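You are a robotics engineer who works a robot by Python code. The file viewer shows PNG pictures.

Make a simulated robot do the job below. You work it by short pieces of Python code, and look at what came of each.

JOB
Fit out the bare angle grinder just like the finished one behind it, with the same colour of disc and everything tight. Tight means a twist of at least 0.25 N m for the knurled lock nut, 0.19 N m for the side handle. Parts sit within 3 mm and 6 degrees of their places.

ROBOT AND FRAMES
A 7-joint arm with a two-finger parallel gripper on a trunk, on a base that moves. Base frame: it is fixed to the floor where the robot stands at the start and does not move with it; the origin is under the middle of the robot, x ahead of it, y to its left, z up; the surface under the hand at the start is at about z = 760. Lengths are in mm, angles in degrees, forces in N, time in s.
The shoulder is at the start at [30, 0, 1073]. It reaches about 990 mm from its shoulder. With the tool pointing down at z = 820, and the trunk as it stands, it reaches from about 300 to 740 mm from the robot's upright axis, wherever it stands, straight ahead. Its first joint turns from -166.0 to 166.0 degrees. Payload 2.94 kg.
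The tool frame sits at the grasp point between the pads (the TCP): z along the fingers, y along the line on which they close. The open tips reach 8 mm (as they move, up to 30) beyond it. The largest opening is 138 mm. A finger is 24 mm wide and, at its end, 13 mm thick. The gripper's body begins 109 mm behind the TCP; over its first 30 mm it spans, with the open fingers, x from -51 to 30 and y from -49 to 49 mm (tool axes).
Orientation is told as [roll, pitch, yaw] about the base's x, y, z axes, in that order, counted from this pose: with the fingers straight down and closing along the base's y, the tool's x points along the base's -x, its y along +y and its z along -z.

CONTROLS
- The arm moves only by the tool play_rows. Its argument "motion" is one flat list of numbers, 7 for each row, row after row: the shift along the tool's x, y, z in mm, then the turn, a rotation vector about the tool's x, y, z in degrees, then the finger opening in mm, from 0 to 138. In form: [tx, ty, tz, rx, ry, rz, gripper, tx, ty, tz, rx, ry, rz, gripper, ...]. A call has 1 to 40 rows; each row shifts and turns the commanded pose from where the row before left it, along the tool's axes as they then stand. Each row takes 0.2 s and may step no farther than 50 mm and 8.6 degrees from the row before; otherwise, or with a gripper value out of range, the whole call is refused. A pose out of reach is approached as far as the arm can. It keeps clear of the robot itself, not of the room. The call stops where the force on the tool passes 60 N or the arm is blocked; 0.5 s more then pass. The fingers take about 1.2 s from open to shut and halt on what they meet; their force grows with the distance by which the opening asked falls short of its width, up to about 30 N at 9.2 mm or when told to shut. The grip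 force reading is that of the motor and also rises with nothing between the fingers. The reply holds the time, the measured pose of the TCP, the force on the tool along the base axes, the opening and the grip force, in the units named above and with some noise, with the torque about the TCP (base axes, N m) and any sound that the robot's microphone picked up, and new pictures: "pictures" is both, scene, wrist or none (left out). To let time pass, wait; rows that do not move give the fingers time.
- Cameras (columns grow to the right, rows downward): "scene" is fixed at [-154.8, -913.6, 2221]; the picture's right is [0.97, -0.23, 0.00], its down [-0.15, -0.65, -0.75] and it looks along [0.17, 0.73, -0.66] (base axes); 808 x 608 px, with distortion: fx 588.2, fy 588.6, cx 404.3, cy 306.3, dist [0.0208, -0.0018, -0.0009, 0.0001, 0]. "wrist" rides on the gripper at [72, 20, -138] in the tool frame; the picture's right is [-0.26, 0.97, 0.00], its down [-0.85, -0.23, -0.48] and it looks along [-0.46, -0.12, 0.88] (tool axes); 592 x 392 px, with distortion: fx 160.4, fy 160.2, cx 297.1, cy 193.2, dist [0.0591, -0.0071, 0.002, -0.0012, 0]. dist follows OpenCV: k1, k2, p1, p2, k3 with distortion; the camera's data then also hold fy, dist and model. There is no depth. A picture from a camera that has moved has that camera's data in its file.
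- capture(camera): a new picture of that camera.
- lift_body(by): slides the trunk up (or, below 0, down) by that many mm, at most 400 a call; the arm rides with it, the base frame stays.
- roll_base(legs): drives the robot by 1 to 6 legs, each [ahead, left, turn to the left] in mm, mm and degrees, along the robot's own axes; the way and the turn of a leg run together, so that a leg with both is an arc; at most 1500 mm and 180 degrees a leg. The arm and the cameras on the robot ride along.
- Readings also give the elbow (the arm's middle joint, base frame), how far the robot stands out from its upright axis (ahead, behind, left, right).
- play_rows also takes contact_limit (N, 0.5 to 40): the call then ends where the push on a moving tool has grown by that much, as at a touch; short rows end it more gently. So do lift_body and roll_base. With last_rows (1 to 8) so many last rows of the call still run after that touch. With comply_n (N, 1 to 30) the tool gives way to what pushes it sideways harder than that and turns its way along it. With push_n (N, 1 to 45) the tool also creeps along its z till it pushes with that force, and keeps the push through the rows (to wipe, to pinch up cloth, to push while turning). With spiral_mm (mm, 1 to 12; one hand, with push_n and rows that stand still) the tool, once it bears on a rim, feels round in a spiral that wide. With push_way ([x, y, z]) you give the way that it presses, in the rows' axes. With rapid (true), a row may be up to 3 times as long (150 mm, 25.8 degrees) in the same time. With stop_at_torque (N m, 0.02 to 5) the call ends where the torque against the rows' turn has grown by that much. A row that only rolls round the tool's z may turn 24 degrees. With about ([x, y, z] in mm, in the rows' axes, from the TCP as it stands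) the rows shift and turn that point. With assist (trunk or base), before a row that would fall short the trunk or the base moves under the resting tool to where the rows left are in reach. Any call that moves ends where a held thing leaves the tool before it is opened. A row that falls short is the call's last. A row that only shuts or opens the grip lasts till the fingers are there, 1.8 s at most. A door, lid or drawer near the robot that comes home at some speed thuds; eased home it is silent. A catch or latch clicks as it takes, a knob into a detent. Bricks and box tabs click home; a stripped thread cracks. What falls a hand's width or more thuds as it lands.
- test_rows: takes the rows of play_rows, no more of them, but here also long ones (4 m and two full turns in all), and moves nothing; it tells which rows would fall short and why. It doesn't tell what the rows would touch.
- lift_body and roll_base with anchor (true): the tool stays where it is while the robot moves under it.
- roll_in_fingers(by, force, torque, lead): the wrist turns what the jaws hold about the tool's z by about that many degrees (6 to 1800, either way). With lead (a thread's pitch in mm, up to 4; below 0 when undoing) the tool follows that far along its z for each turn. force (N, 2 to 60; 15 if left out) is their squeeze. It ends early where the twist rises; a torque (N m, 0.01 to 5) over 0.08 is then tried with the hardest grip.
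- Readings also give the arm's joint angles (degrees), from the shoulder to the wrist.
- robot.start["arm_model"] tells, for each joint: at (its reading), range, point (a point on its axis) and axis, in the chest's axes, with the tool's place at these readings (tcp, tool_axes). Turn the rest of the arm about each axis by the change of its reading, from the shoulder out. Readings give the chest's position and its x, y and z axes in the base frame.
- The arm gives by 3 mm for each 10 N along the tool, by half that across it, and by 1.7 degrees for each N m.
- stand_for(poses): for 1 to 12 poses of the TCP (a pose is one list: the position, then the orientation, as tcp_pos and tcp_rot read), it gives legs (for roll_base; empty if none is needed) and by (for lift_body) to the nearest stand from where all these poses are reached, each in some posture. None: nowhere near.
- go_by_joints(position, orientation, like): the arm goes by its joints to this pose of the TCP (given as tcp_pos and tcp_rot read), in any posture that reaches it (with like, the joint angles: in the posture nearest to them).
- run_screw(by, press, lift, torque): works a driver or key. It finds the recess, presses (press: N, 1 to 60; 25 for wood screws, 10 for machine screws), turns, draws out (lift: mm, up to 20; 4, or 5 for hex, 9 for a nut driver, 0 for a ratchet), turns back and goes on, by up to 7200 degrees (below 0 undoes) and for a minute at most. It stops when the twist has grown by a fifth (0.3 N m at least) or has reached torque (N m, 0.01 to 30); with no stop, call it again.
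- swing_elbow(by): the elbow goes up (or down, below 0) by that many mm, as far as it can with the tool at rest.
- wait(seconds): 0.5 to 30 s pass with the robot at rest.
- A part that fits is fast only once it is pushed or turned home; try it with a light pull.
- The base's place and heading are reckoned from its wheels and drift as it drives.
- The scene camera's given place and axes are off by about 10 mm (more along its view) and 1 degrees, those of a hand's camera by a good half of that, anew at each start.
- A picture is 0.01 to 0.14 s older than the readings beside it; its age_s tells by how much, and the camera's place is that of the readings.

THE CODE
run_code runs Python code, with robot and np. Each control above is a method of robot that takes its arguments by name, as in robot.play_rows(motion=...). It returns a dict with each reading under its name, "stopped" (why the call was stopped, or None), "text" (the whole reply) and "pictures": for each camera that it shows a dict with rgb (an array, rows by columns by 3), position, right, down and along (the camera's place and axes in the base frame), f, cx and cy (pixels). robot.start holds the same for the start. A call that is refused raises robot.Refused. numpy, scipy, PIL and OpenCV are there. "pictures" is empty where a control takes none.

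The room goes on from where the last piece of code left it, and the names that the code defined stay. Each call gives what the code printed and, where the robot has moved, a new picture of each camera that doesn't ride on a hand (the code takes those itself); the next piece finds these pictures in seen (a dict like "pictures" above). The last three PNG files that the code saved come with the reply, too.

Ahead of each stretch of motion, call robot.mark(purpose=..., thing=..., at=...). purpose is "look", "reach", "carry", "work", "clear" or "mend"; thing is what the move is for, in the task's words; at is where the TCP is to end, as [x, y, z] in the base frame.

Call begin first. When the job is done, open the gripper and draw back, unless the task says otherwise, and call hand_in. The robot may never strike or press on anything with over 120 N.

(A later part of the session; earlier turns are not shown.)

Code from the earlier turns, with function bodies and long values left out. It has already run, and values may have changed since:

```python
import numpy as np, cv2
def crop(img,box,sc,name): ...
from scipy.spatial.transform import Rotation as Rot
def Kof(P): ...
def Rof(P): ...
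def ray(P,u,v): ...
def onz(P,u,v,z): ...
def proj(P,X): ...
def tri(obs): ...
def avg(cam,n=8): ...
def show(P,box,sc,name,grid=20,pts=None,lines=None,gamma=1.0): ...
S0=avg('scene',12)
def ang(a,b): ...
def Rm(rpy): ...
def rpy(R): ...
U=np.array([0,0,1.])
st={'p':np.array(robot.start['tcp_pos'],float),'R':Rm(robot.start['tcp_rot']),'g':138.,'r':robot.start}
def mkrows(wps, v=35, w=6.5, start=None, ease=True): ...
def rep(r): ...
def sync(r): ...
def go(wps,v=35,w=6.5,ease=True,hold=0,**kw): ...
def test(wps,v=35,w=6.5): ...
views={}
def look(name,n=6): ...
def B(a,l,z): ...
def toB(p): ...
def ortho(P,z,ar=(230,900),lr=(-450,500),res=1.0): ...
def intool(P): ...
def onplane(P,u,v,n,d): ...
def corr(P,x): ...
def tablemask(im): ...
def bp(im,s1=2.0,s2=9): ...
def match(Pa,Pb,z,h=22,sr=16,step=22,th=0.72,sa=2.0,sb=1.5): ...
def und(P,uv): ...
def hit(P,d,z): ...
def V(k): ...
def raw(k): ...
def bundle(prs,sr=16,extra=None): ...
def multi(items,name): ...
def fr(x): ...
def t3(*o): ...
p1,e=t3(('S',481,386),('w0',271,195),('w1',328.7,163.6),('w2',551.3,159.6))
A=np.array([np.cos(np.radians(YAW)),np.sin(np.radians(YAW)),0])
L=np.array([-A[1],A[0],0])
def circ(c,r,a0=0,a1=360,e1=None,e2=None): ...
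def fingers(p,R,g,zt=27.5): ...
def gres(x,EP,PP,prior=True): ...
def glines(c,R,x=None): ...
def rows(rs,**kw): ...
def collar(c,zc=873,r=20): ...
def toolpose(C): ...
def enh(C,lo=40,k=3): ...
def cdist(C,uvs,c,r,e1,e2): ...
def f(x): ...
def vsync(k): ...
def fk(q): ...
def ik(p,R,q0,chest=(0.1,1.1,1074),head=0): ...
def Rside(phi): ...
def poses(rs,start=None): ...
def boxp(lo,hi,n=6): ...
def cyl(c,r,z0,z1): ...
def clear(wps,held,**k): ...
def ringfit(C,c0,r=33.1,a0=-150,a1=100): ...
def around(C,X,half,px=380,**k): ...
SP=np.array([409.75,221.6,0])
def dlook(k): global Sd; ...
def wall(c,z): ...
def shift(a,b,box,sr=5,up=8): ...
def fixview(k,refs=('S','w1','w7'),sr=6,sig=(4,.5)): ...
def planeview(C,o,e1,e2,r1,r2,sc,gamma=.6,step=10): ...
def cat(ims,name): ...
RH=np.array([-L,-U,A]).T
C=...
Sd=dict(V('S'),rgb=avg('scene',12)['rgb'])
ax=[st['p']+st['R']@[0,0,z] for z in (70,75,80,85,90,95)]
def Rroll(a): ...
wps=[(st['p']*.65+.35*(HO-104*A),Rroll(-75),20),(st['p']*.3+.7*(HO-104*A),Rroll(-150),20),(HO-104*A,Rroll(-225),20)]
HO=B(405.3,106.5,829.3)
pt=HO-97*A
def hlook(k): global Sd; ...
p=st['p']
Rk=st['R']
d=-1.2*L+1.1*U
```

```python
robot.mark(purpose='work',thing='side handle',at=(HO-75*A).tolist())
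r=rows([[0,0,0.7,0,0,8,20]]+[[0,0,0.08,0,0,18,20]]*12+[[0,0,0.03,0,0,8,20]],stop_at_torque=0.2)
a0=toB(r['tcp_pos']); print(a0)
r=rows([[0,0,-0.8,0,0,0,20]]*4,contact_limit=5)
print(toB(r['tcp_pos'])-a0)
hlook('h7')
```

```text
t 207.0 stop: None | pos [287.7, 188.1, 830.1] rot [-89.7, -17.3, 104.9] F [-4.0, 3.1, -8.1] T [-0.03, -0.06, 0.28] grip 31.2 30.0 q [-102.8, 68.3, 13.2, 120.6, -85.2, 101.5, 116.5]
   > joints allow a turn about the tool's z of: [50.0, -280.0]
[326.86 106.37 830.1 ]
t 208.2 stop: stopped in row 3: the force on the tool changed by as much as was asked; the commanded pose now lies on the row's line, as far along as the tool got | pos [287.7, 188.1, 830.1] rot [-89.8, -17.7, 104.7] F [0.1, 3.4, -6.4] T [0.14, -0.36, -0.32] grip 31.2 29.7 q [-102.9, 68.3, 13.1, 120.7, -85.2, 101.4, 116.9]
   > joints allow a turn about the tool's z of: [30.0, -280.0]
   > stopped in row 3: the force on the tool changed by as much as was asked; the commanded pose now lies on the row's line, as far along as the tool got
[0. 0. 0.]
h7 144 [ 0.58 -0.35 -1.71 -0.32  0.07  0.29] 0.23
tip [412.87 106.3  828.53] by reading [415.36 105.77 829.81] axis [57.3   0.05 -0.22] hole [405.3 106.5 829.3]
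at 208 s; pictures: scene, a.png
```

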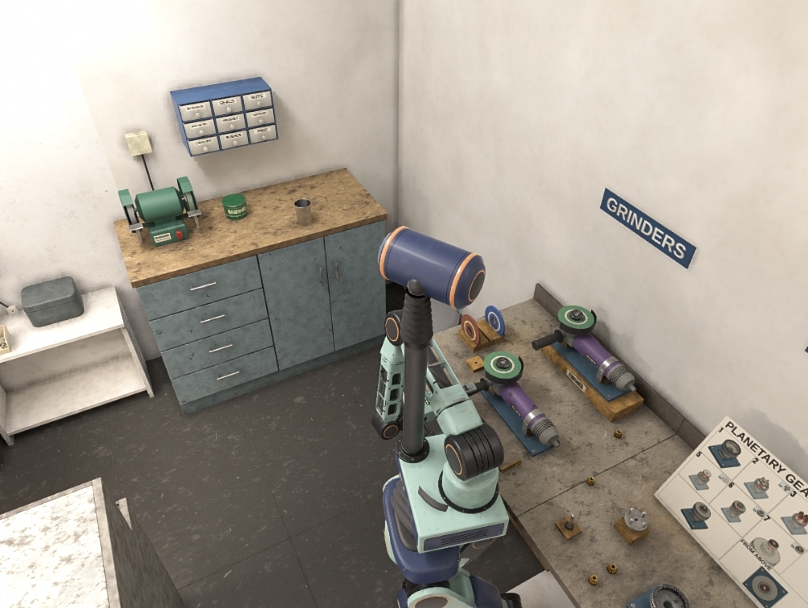

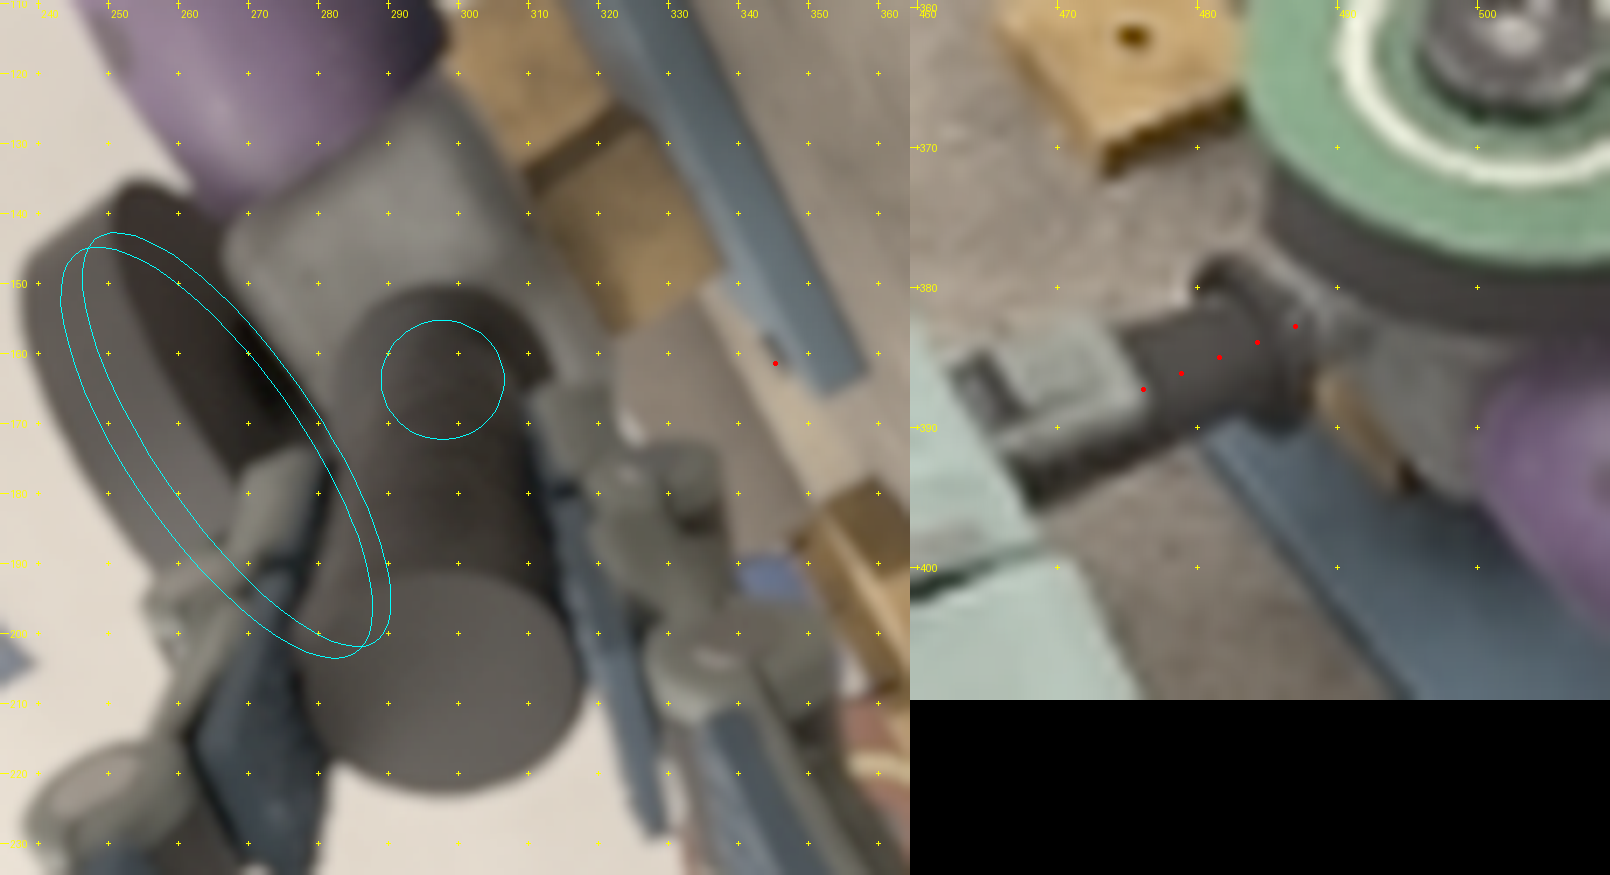

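```python
r=robot.roll_in_fingers(by=1800,force=20,torque=0.3,lead=1.25); sync(r); st['g']=r['grip_width']; rep(r)
hlook('h8')
```

```text
t 270.7 stop: None | pos [293.4, 188.7, 830.0] rot [90.1, -56.6, -75.4] F [0.8, 0.2, -0.5] T [0.02, 0.02, -0.03] grip 47.3 0.1 q [-94.9, 70.1, 19.6, 120.8, -89.7, 108.6, -137.3]
   > mean force: [0.31, -0.49, -1.76]
   > fingers rolled: 1187.0
   > strokes: 9
h8 107 [ 0.23 -1.72 -2.83  0.12  0.08 -0.07] 0.26
tip [418.91 107.24 828.29] by reading [421.02 104.74 830.09] axis [57.3 -0.5  0.1] hole [405.3 106.5 829.3]
at 271 s; pictures: scene, a.png
```

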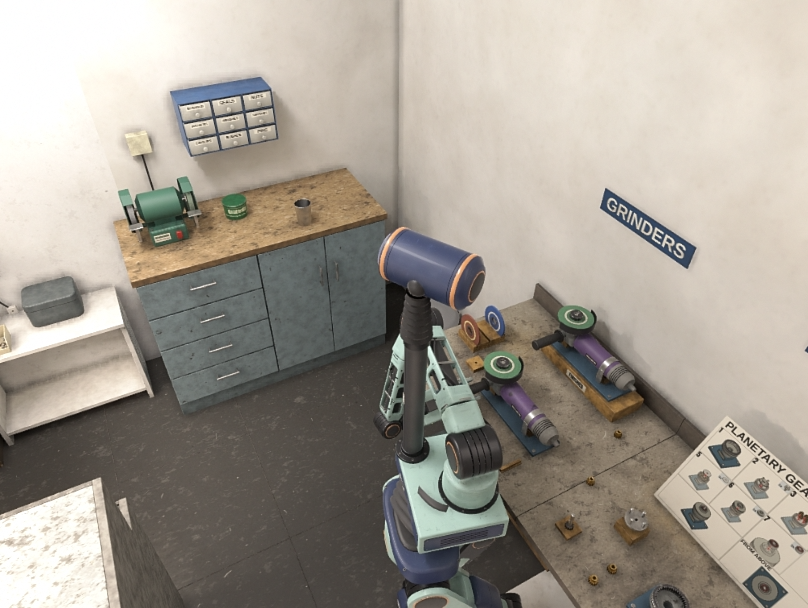

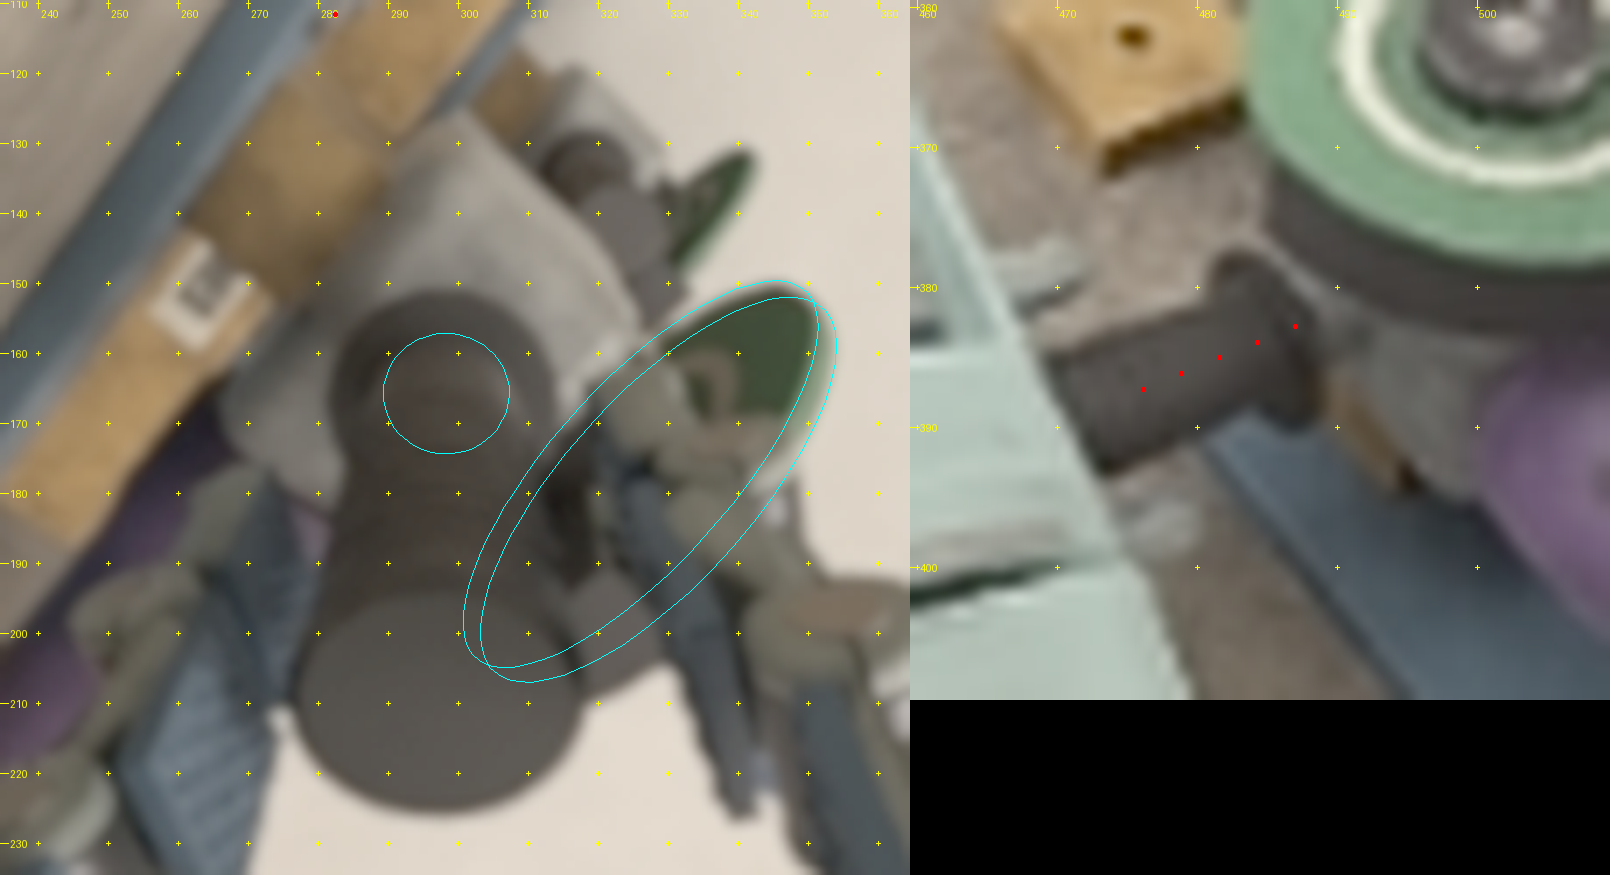

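```python
r=robot.roll_in_fingers(by=1100,force=20,torque=0.3,lead=1.25); sync(r); st['g']=r['grip_width']; rep(r)
hlook('h9')
```

```text
t 277.4 stop: the twist at the wrist rose to the torque asked for | pos [294.9, 188.8, 829.7] rot [90.3, -42.8, -75.3] F [0.2, 0.4, -0.3] T [0.06, 0.0, 0.03] grip 47.3 0.0 q [-95.4, 70.2, 19.0, 120.7, -89.6, 108.3, -123.1]
   > mean force: [0.29, -0.13, 0.42]
   > fingers rolled: 2.0
   > strokes: 2
   > stopped: the twist at the wrist rose to the torque asked for
h9 127 [-0.21 -2.31 -4.23  0.07  0.04 -0.01] 0.19
tip [418.63 108.14 827.76] by reading [422.49 104.79 830.04] axis [57.3  -0.25  0.26] hole [405.3 106.5 829.3]
at 277 s; pictures: scene, a.png
```

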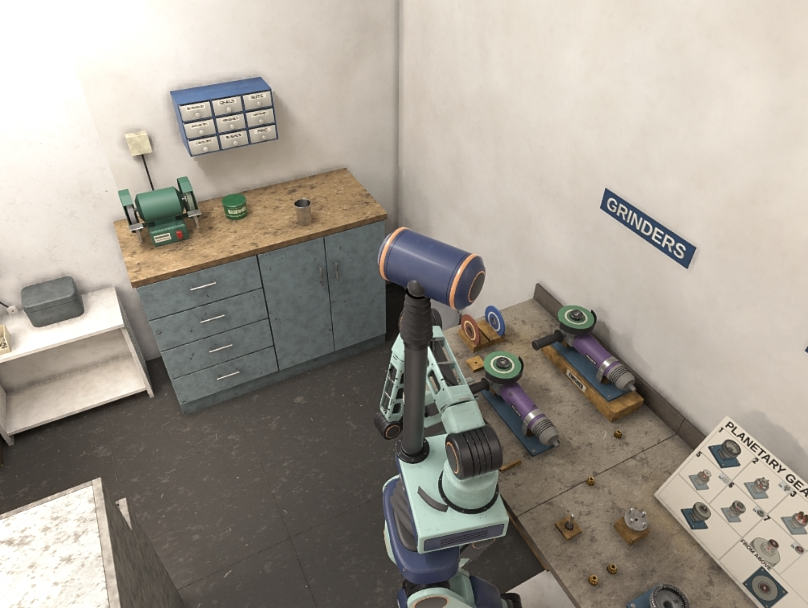

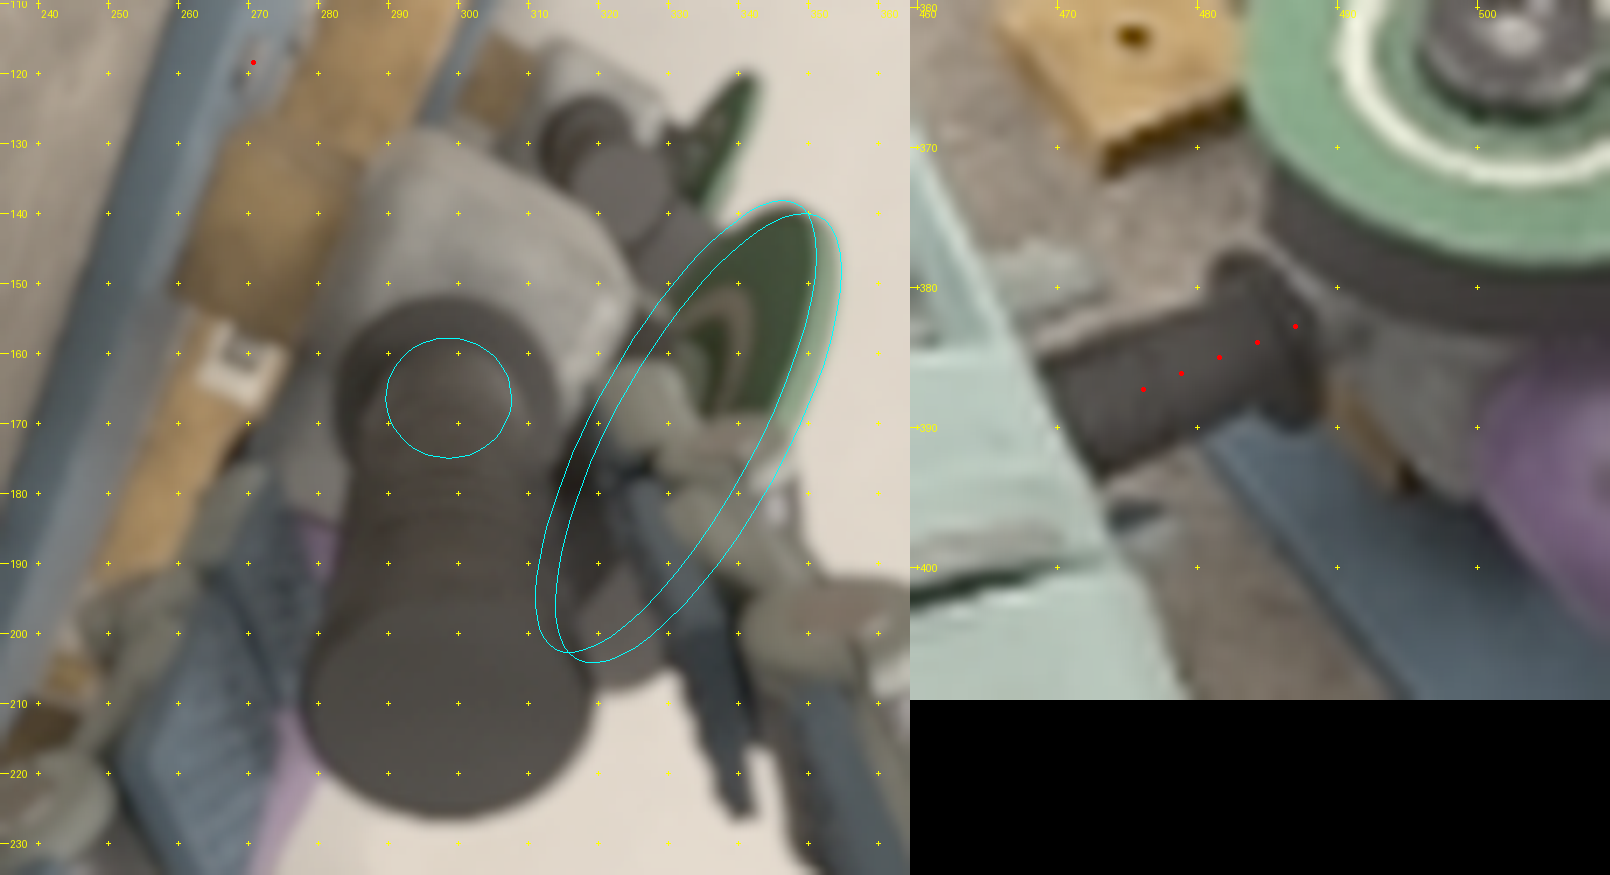

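```python
RPs=np.array([691.9,330.2,0]); Cs={k:V(k) for k in views}
cat([planeview(Cs[k],RPs+879.3*U,A,L,(-165,-25),(-32,32),5,gamma=.5) for k in('f1','n0','f5')],'a.png')
cat([planeview(Sd,RPs+879.3*U,A,L,(-165,-15),(-40,40),6,gamma=.5),planeview(Sd,SP+829.3*U,A,L,(-165,-15),(-40,40),6,gamma=.5)],'b.png')
def hmodel(c,a): return [circ(c+(a-101)*A,16.5,0,360,L,U),circ(c+(a-5)*A,21.4,0,360,L,U),circ(c+a*A,21.4,0,360,L,U)]
multi([(Sd,(525,320,575,360),12,{'grid':10,'gamma':.5,'lines':hmodel(RPs+879.3*U,-50)}),(Sd,(455,365,505,405),12,{'grid':10,'gamma':.5,'lines':hmodel(SP+829.3*U,-50)}),(Cs['h9'],(265,140,335,235),7,{'grid':10,'gamma':.5,'lines':hmodel(SP+829.3*U,-50)})],'c.png')
```

```text
at 277 s; pictures: b.png, c.png
```

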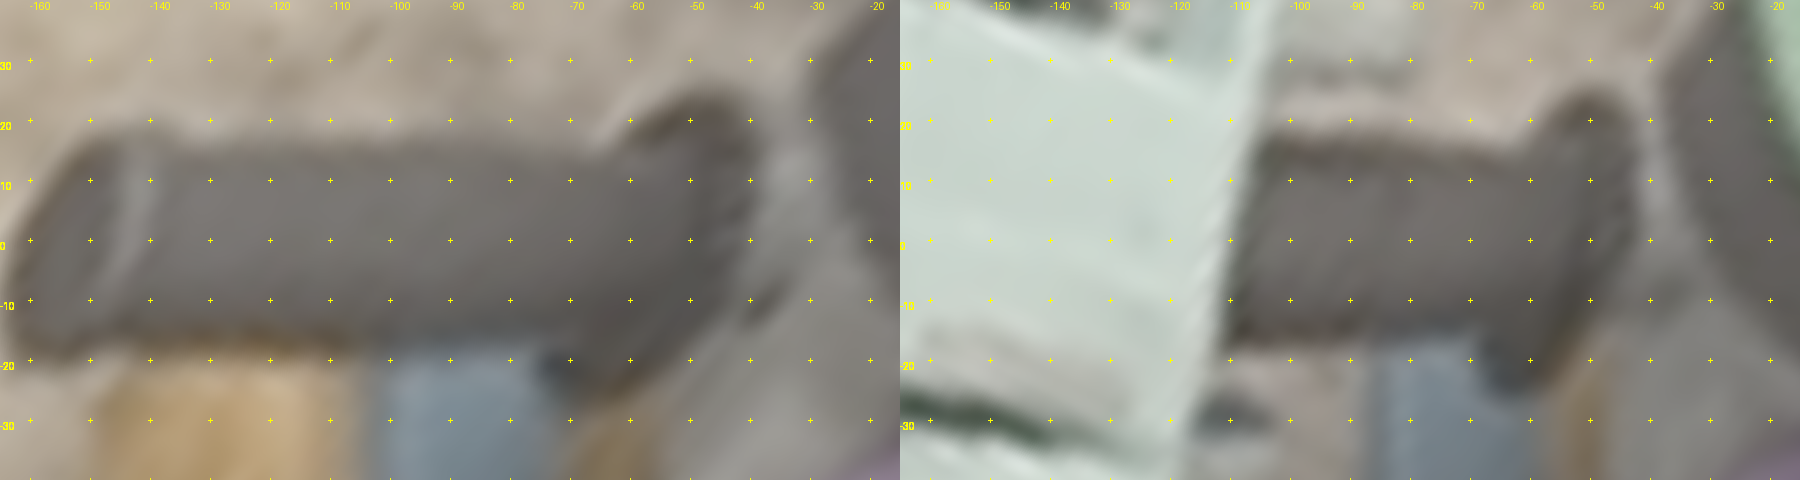

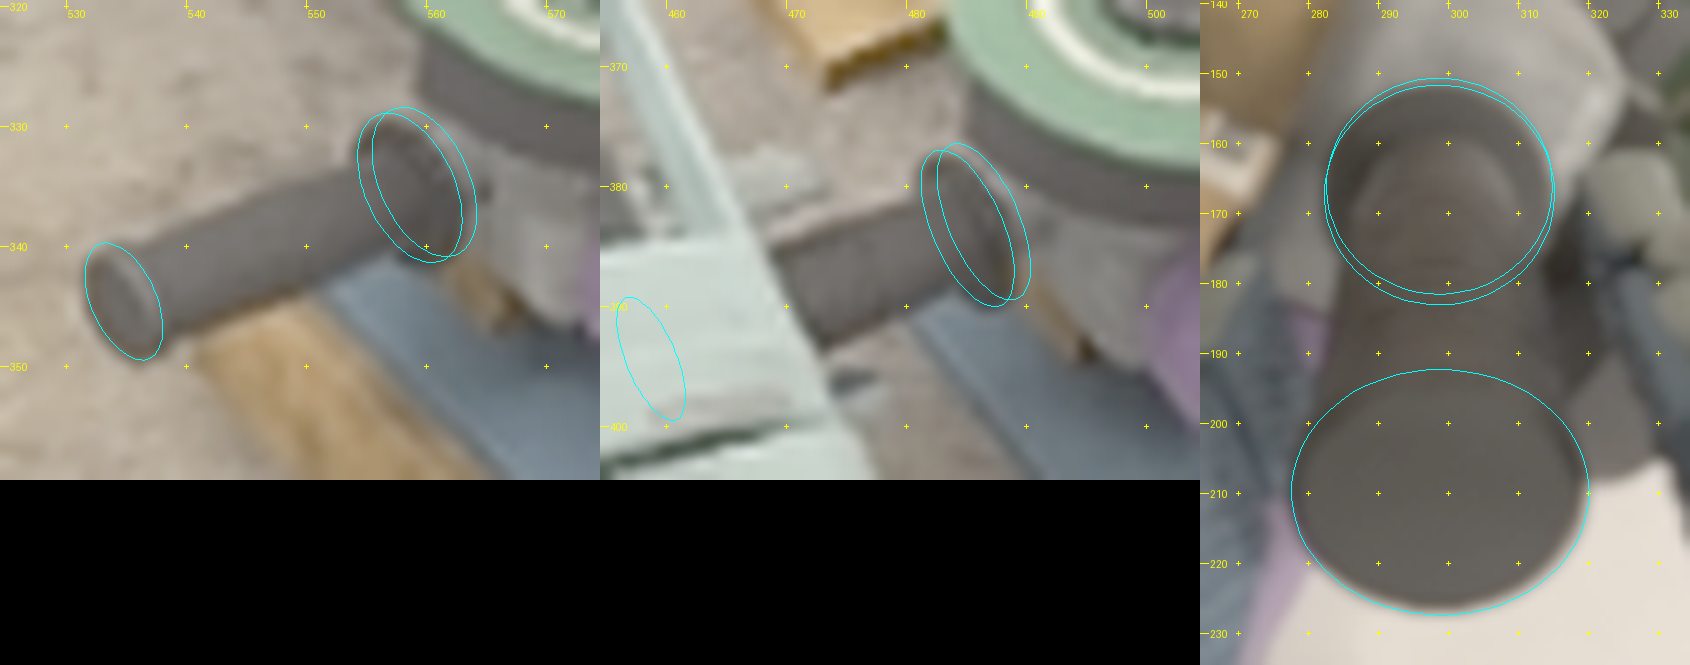

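```python
p=st['p'];Rk=st['R']
wps=[(p-70*A,Rk,62),(p-125*A+25*L+30*U,Rk,70)]
t=robot.test_rows(motion=[float(x) for x in mkrows(wps,24,7.5).ravel()])['text']; print(t)
if 'every row' in t:
    robot.mark(purpose='clear',thing='side handle',at=wps[-1][0].tolist())
    r=go(wps,v=24)
P=look('e1',8); fixview('e1',refs=('S','w1','w7','w10'),sr=12); Se=dict(V('S'),rgb=avg('scene',10)['rgb'])
show(Se,(440,280,700,500),4.5,'a.png',0,gamma=.8)
show(V('e1'),(220,110,380,250),6,'b.png',0,gamma=.7,lines=hmodel(SP+829.3*U,-50))
D=dict(Se,rgb=np.clip(3*np.abs(Se['rgb'].astype(int)-S0['rgb']),0,255).astype('u1')); show(D,(400,270,808,608),2.5,'c.png',0)
```

```text
would fall short: row 6, 7, 8 (row 6: the arm would meet the robot's body; short by 20.0 mm and 0.0 degrees; another posture of the arm reaches the last pose; with assist the robot looks for a place from which the rows are in reach)
e1 127 [-0.15 -2.25 -4.25  0.09  0.03 -0.01] 0.2
at 277 s; pictures: scene, a.png, b.png, c.png
```

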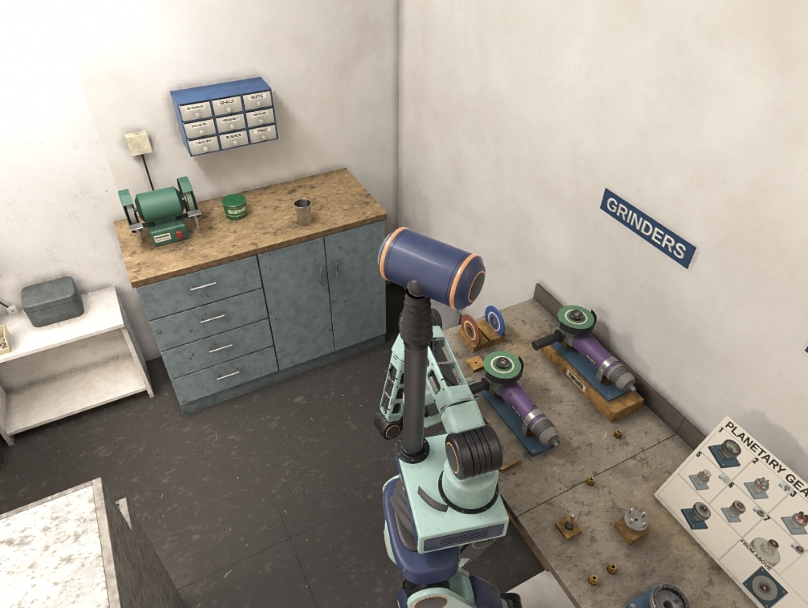

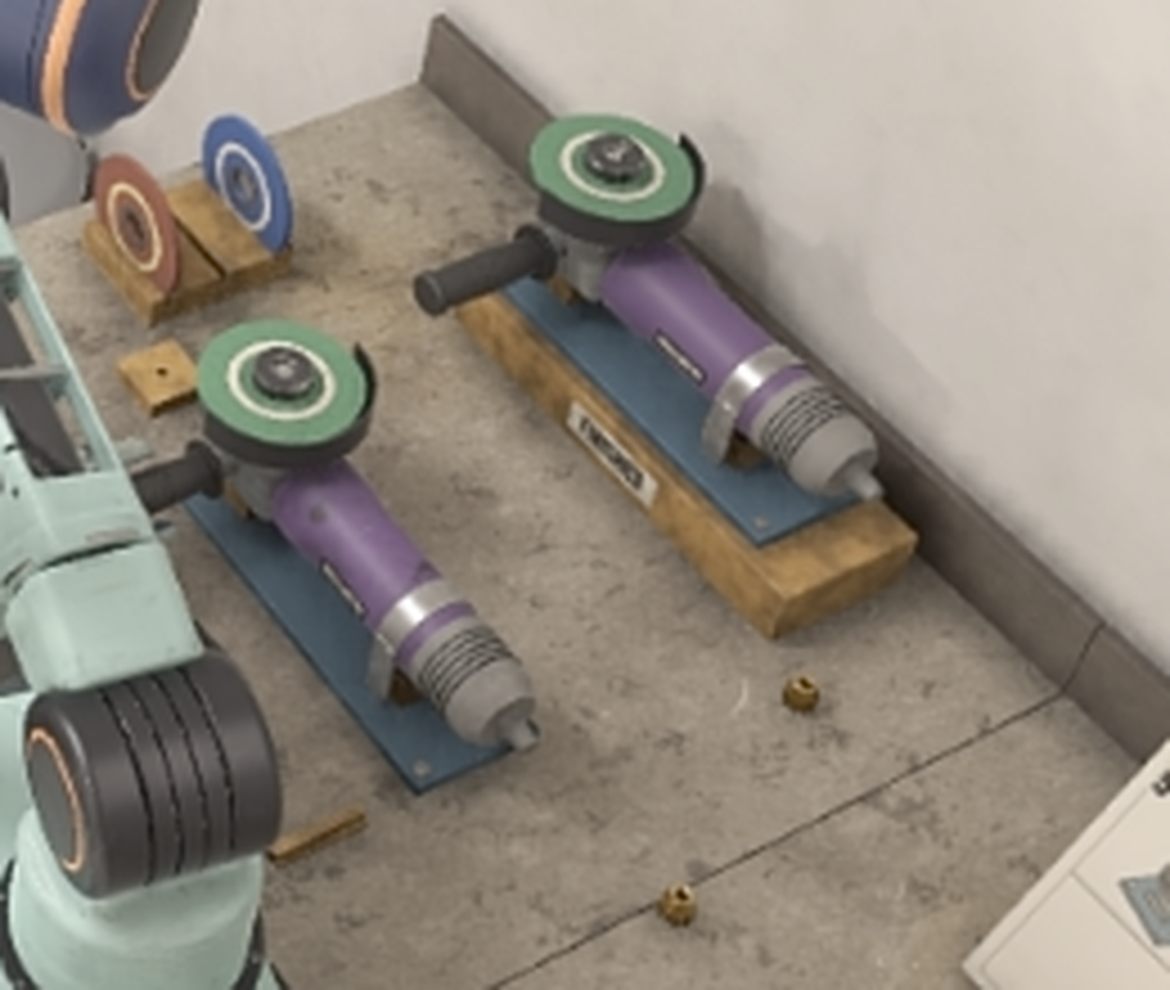

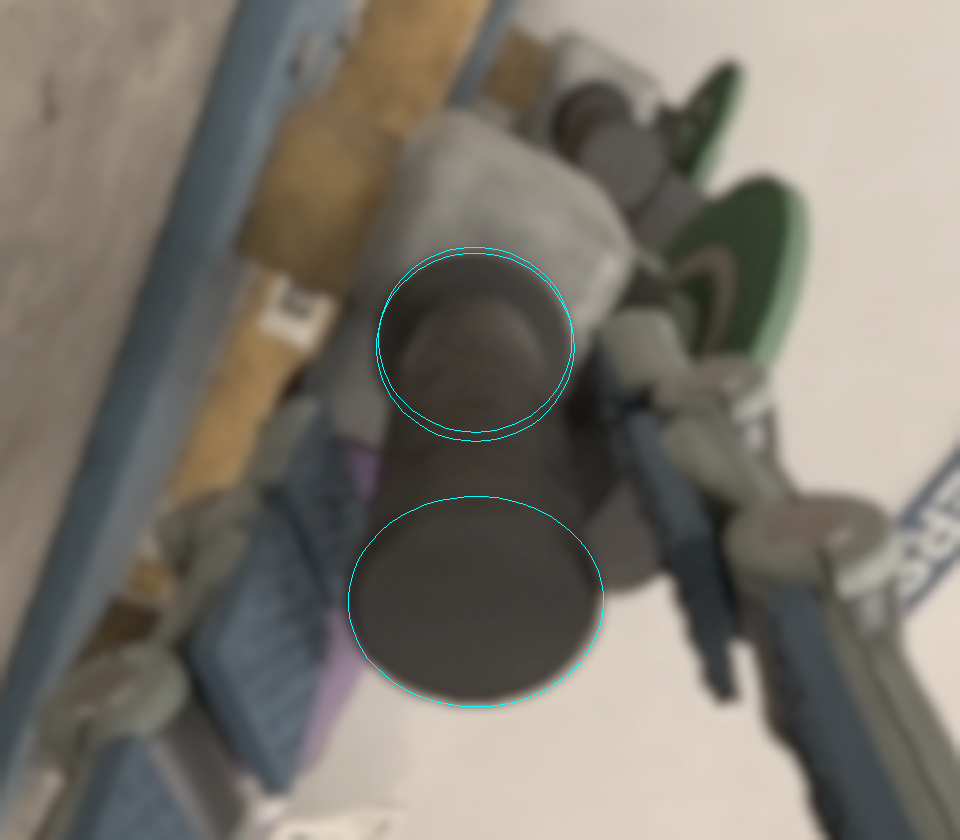

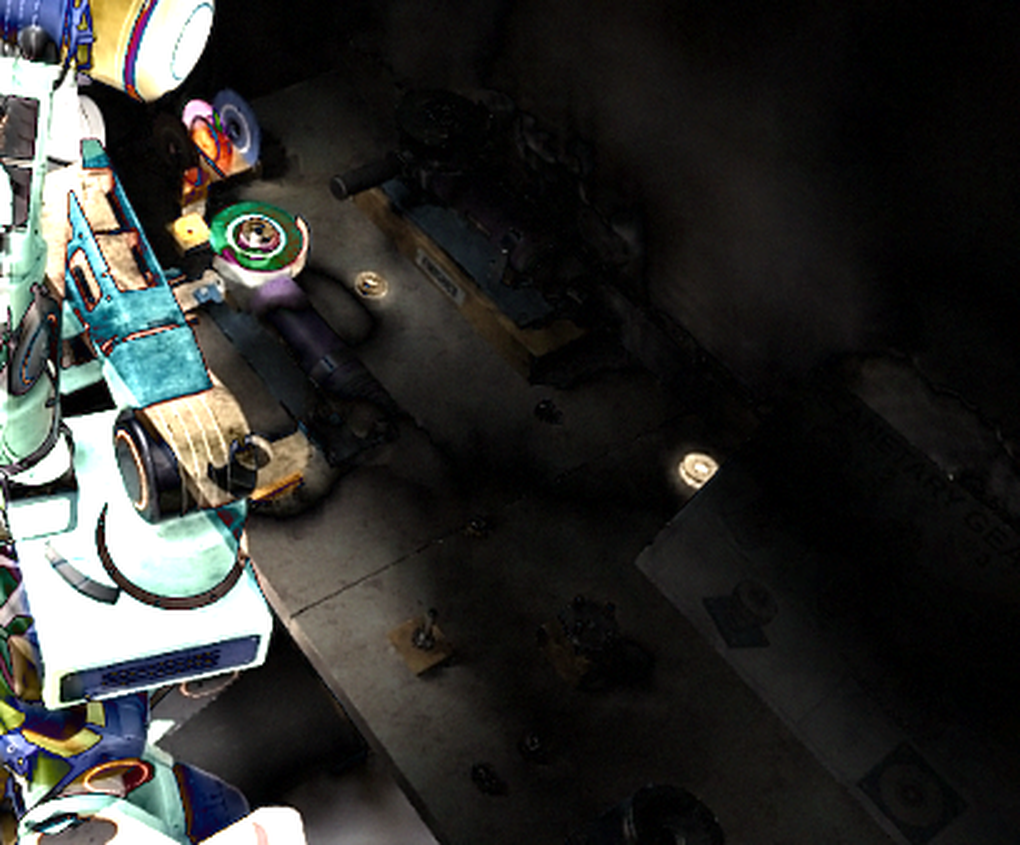

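```python
for end in (p-80*A+50*L+70*U, p-72*A+30*L+80*U, p-70*A+80*U):
    wps=[(p-35*A,Rk,60),(p-68*A+2*U,Rk,70),(end,Rk,70)]
    t=robot.test_rows(motion=[float(x) for x in mkrows(wps,22,7.5).ravel()])['text']; print(t)
    if 'every row' in t:
        robot.mark(purpose='clear',thing='side handle',at=end.tolist())
        r=go(wps,v=22); break
P=look('e2',8); fixview('e2',refs=('S','w1','w7','w10'),sr=12); Se=dict(V('S'),rgb=avg('scene',10)['rgb'])
show(V('e2'),(150,110,400,310),4.5,'b.png',0,gamma=.7,lines=hmodel(SP+829.3*U,-50))
```

```text
every row is in reach
t 279.6 stop: None | pos [203.9, 217.6, 900.8] rot [89.8, -42.8, -75.1] F [0.5, 0.1, -0.4] T [-0.01, 0.0, 0.03] grip 68.8 0.1 q [-101.6, 61.0, 26.4, 115.7, -81.2, 113.4, -134.9]
   > joints allow a turn about the tool's z of: [20.0, -30.0]
e2 303 [-0.02 -1.13 -4.5   0.15  0.18  0.08] 0.2
at 280 s; pictures: scene, b.png
```

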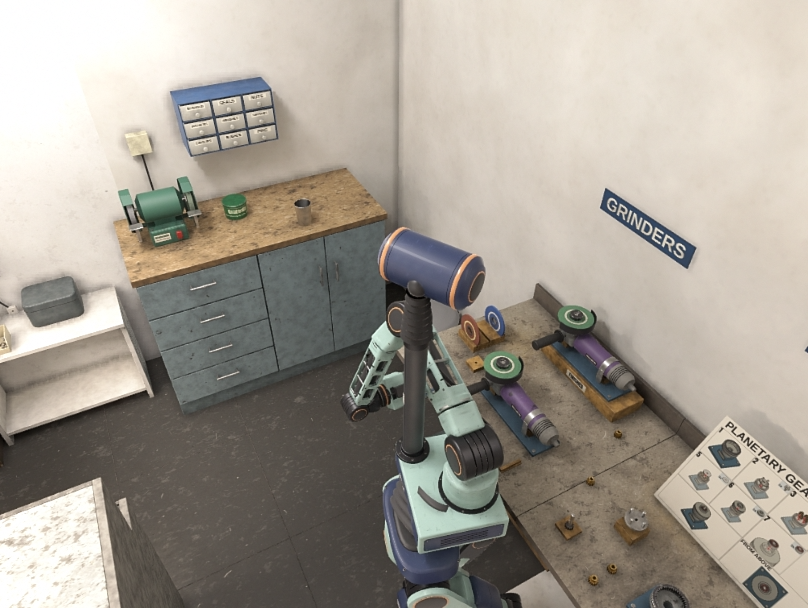

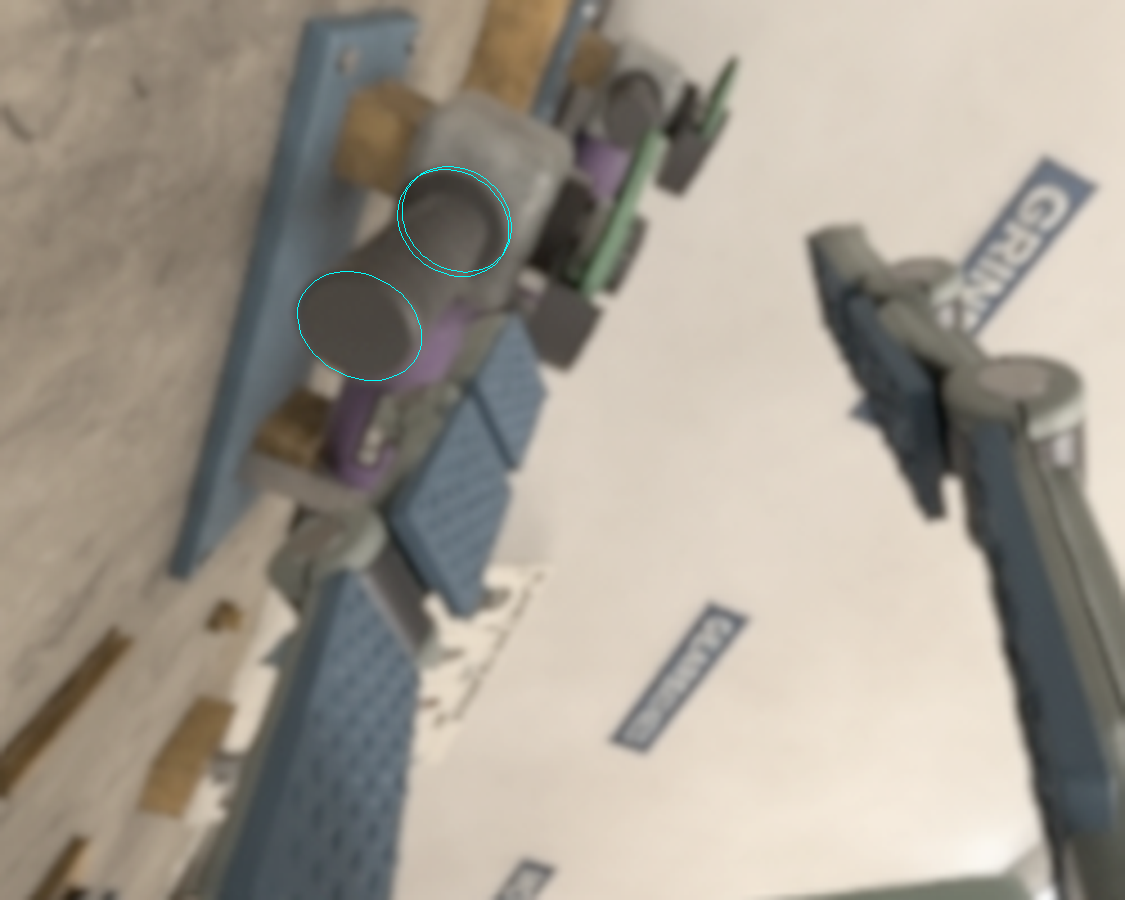

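Request:
hand_in()

```text
Handed in.
```

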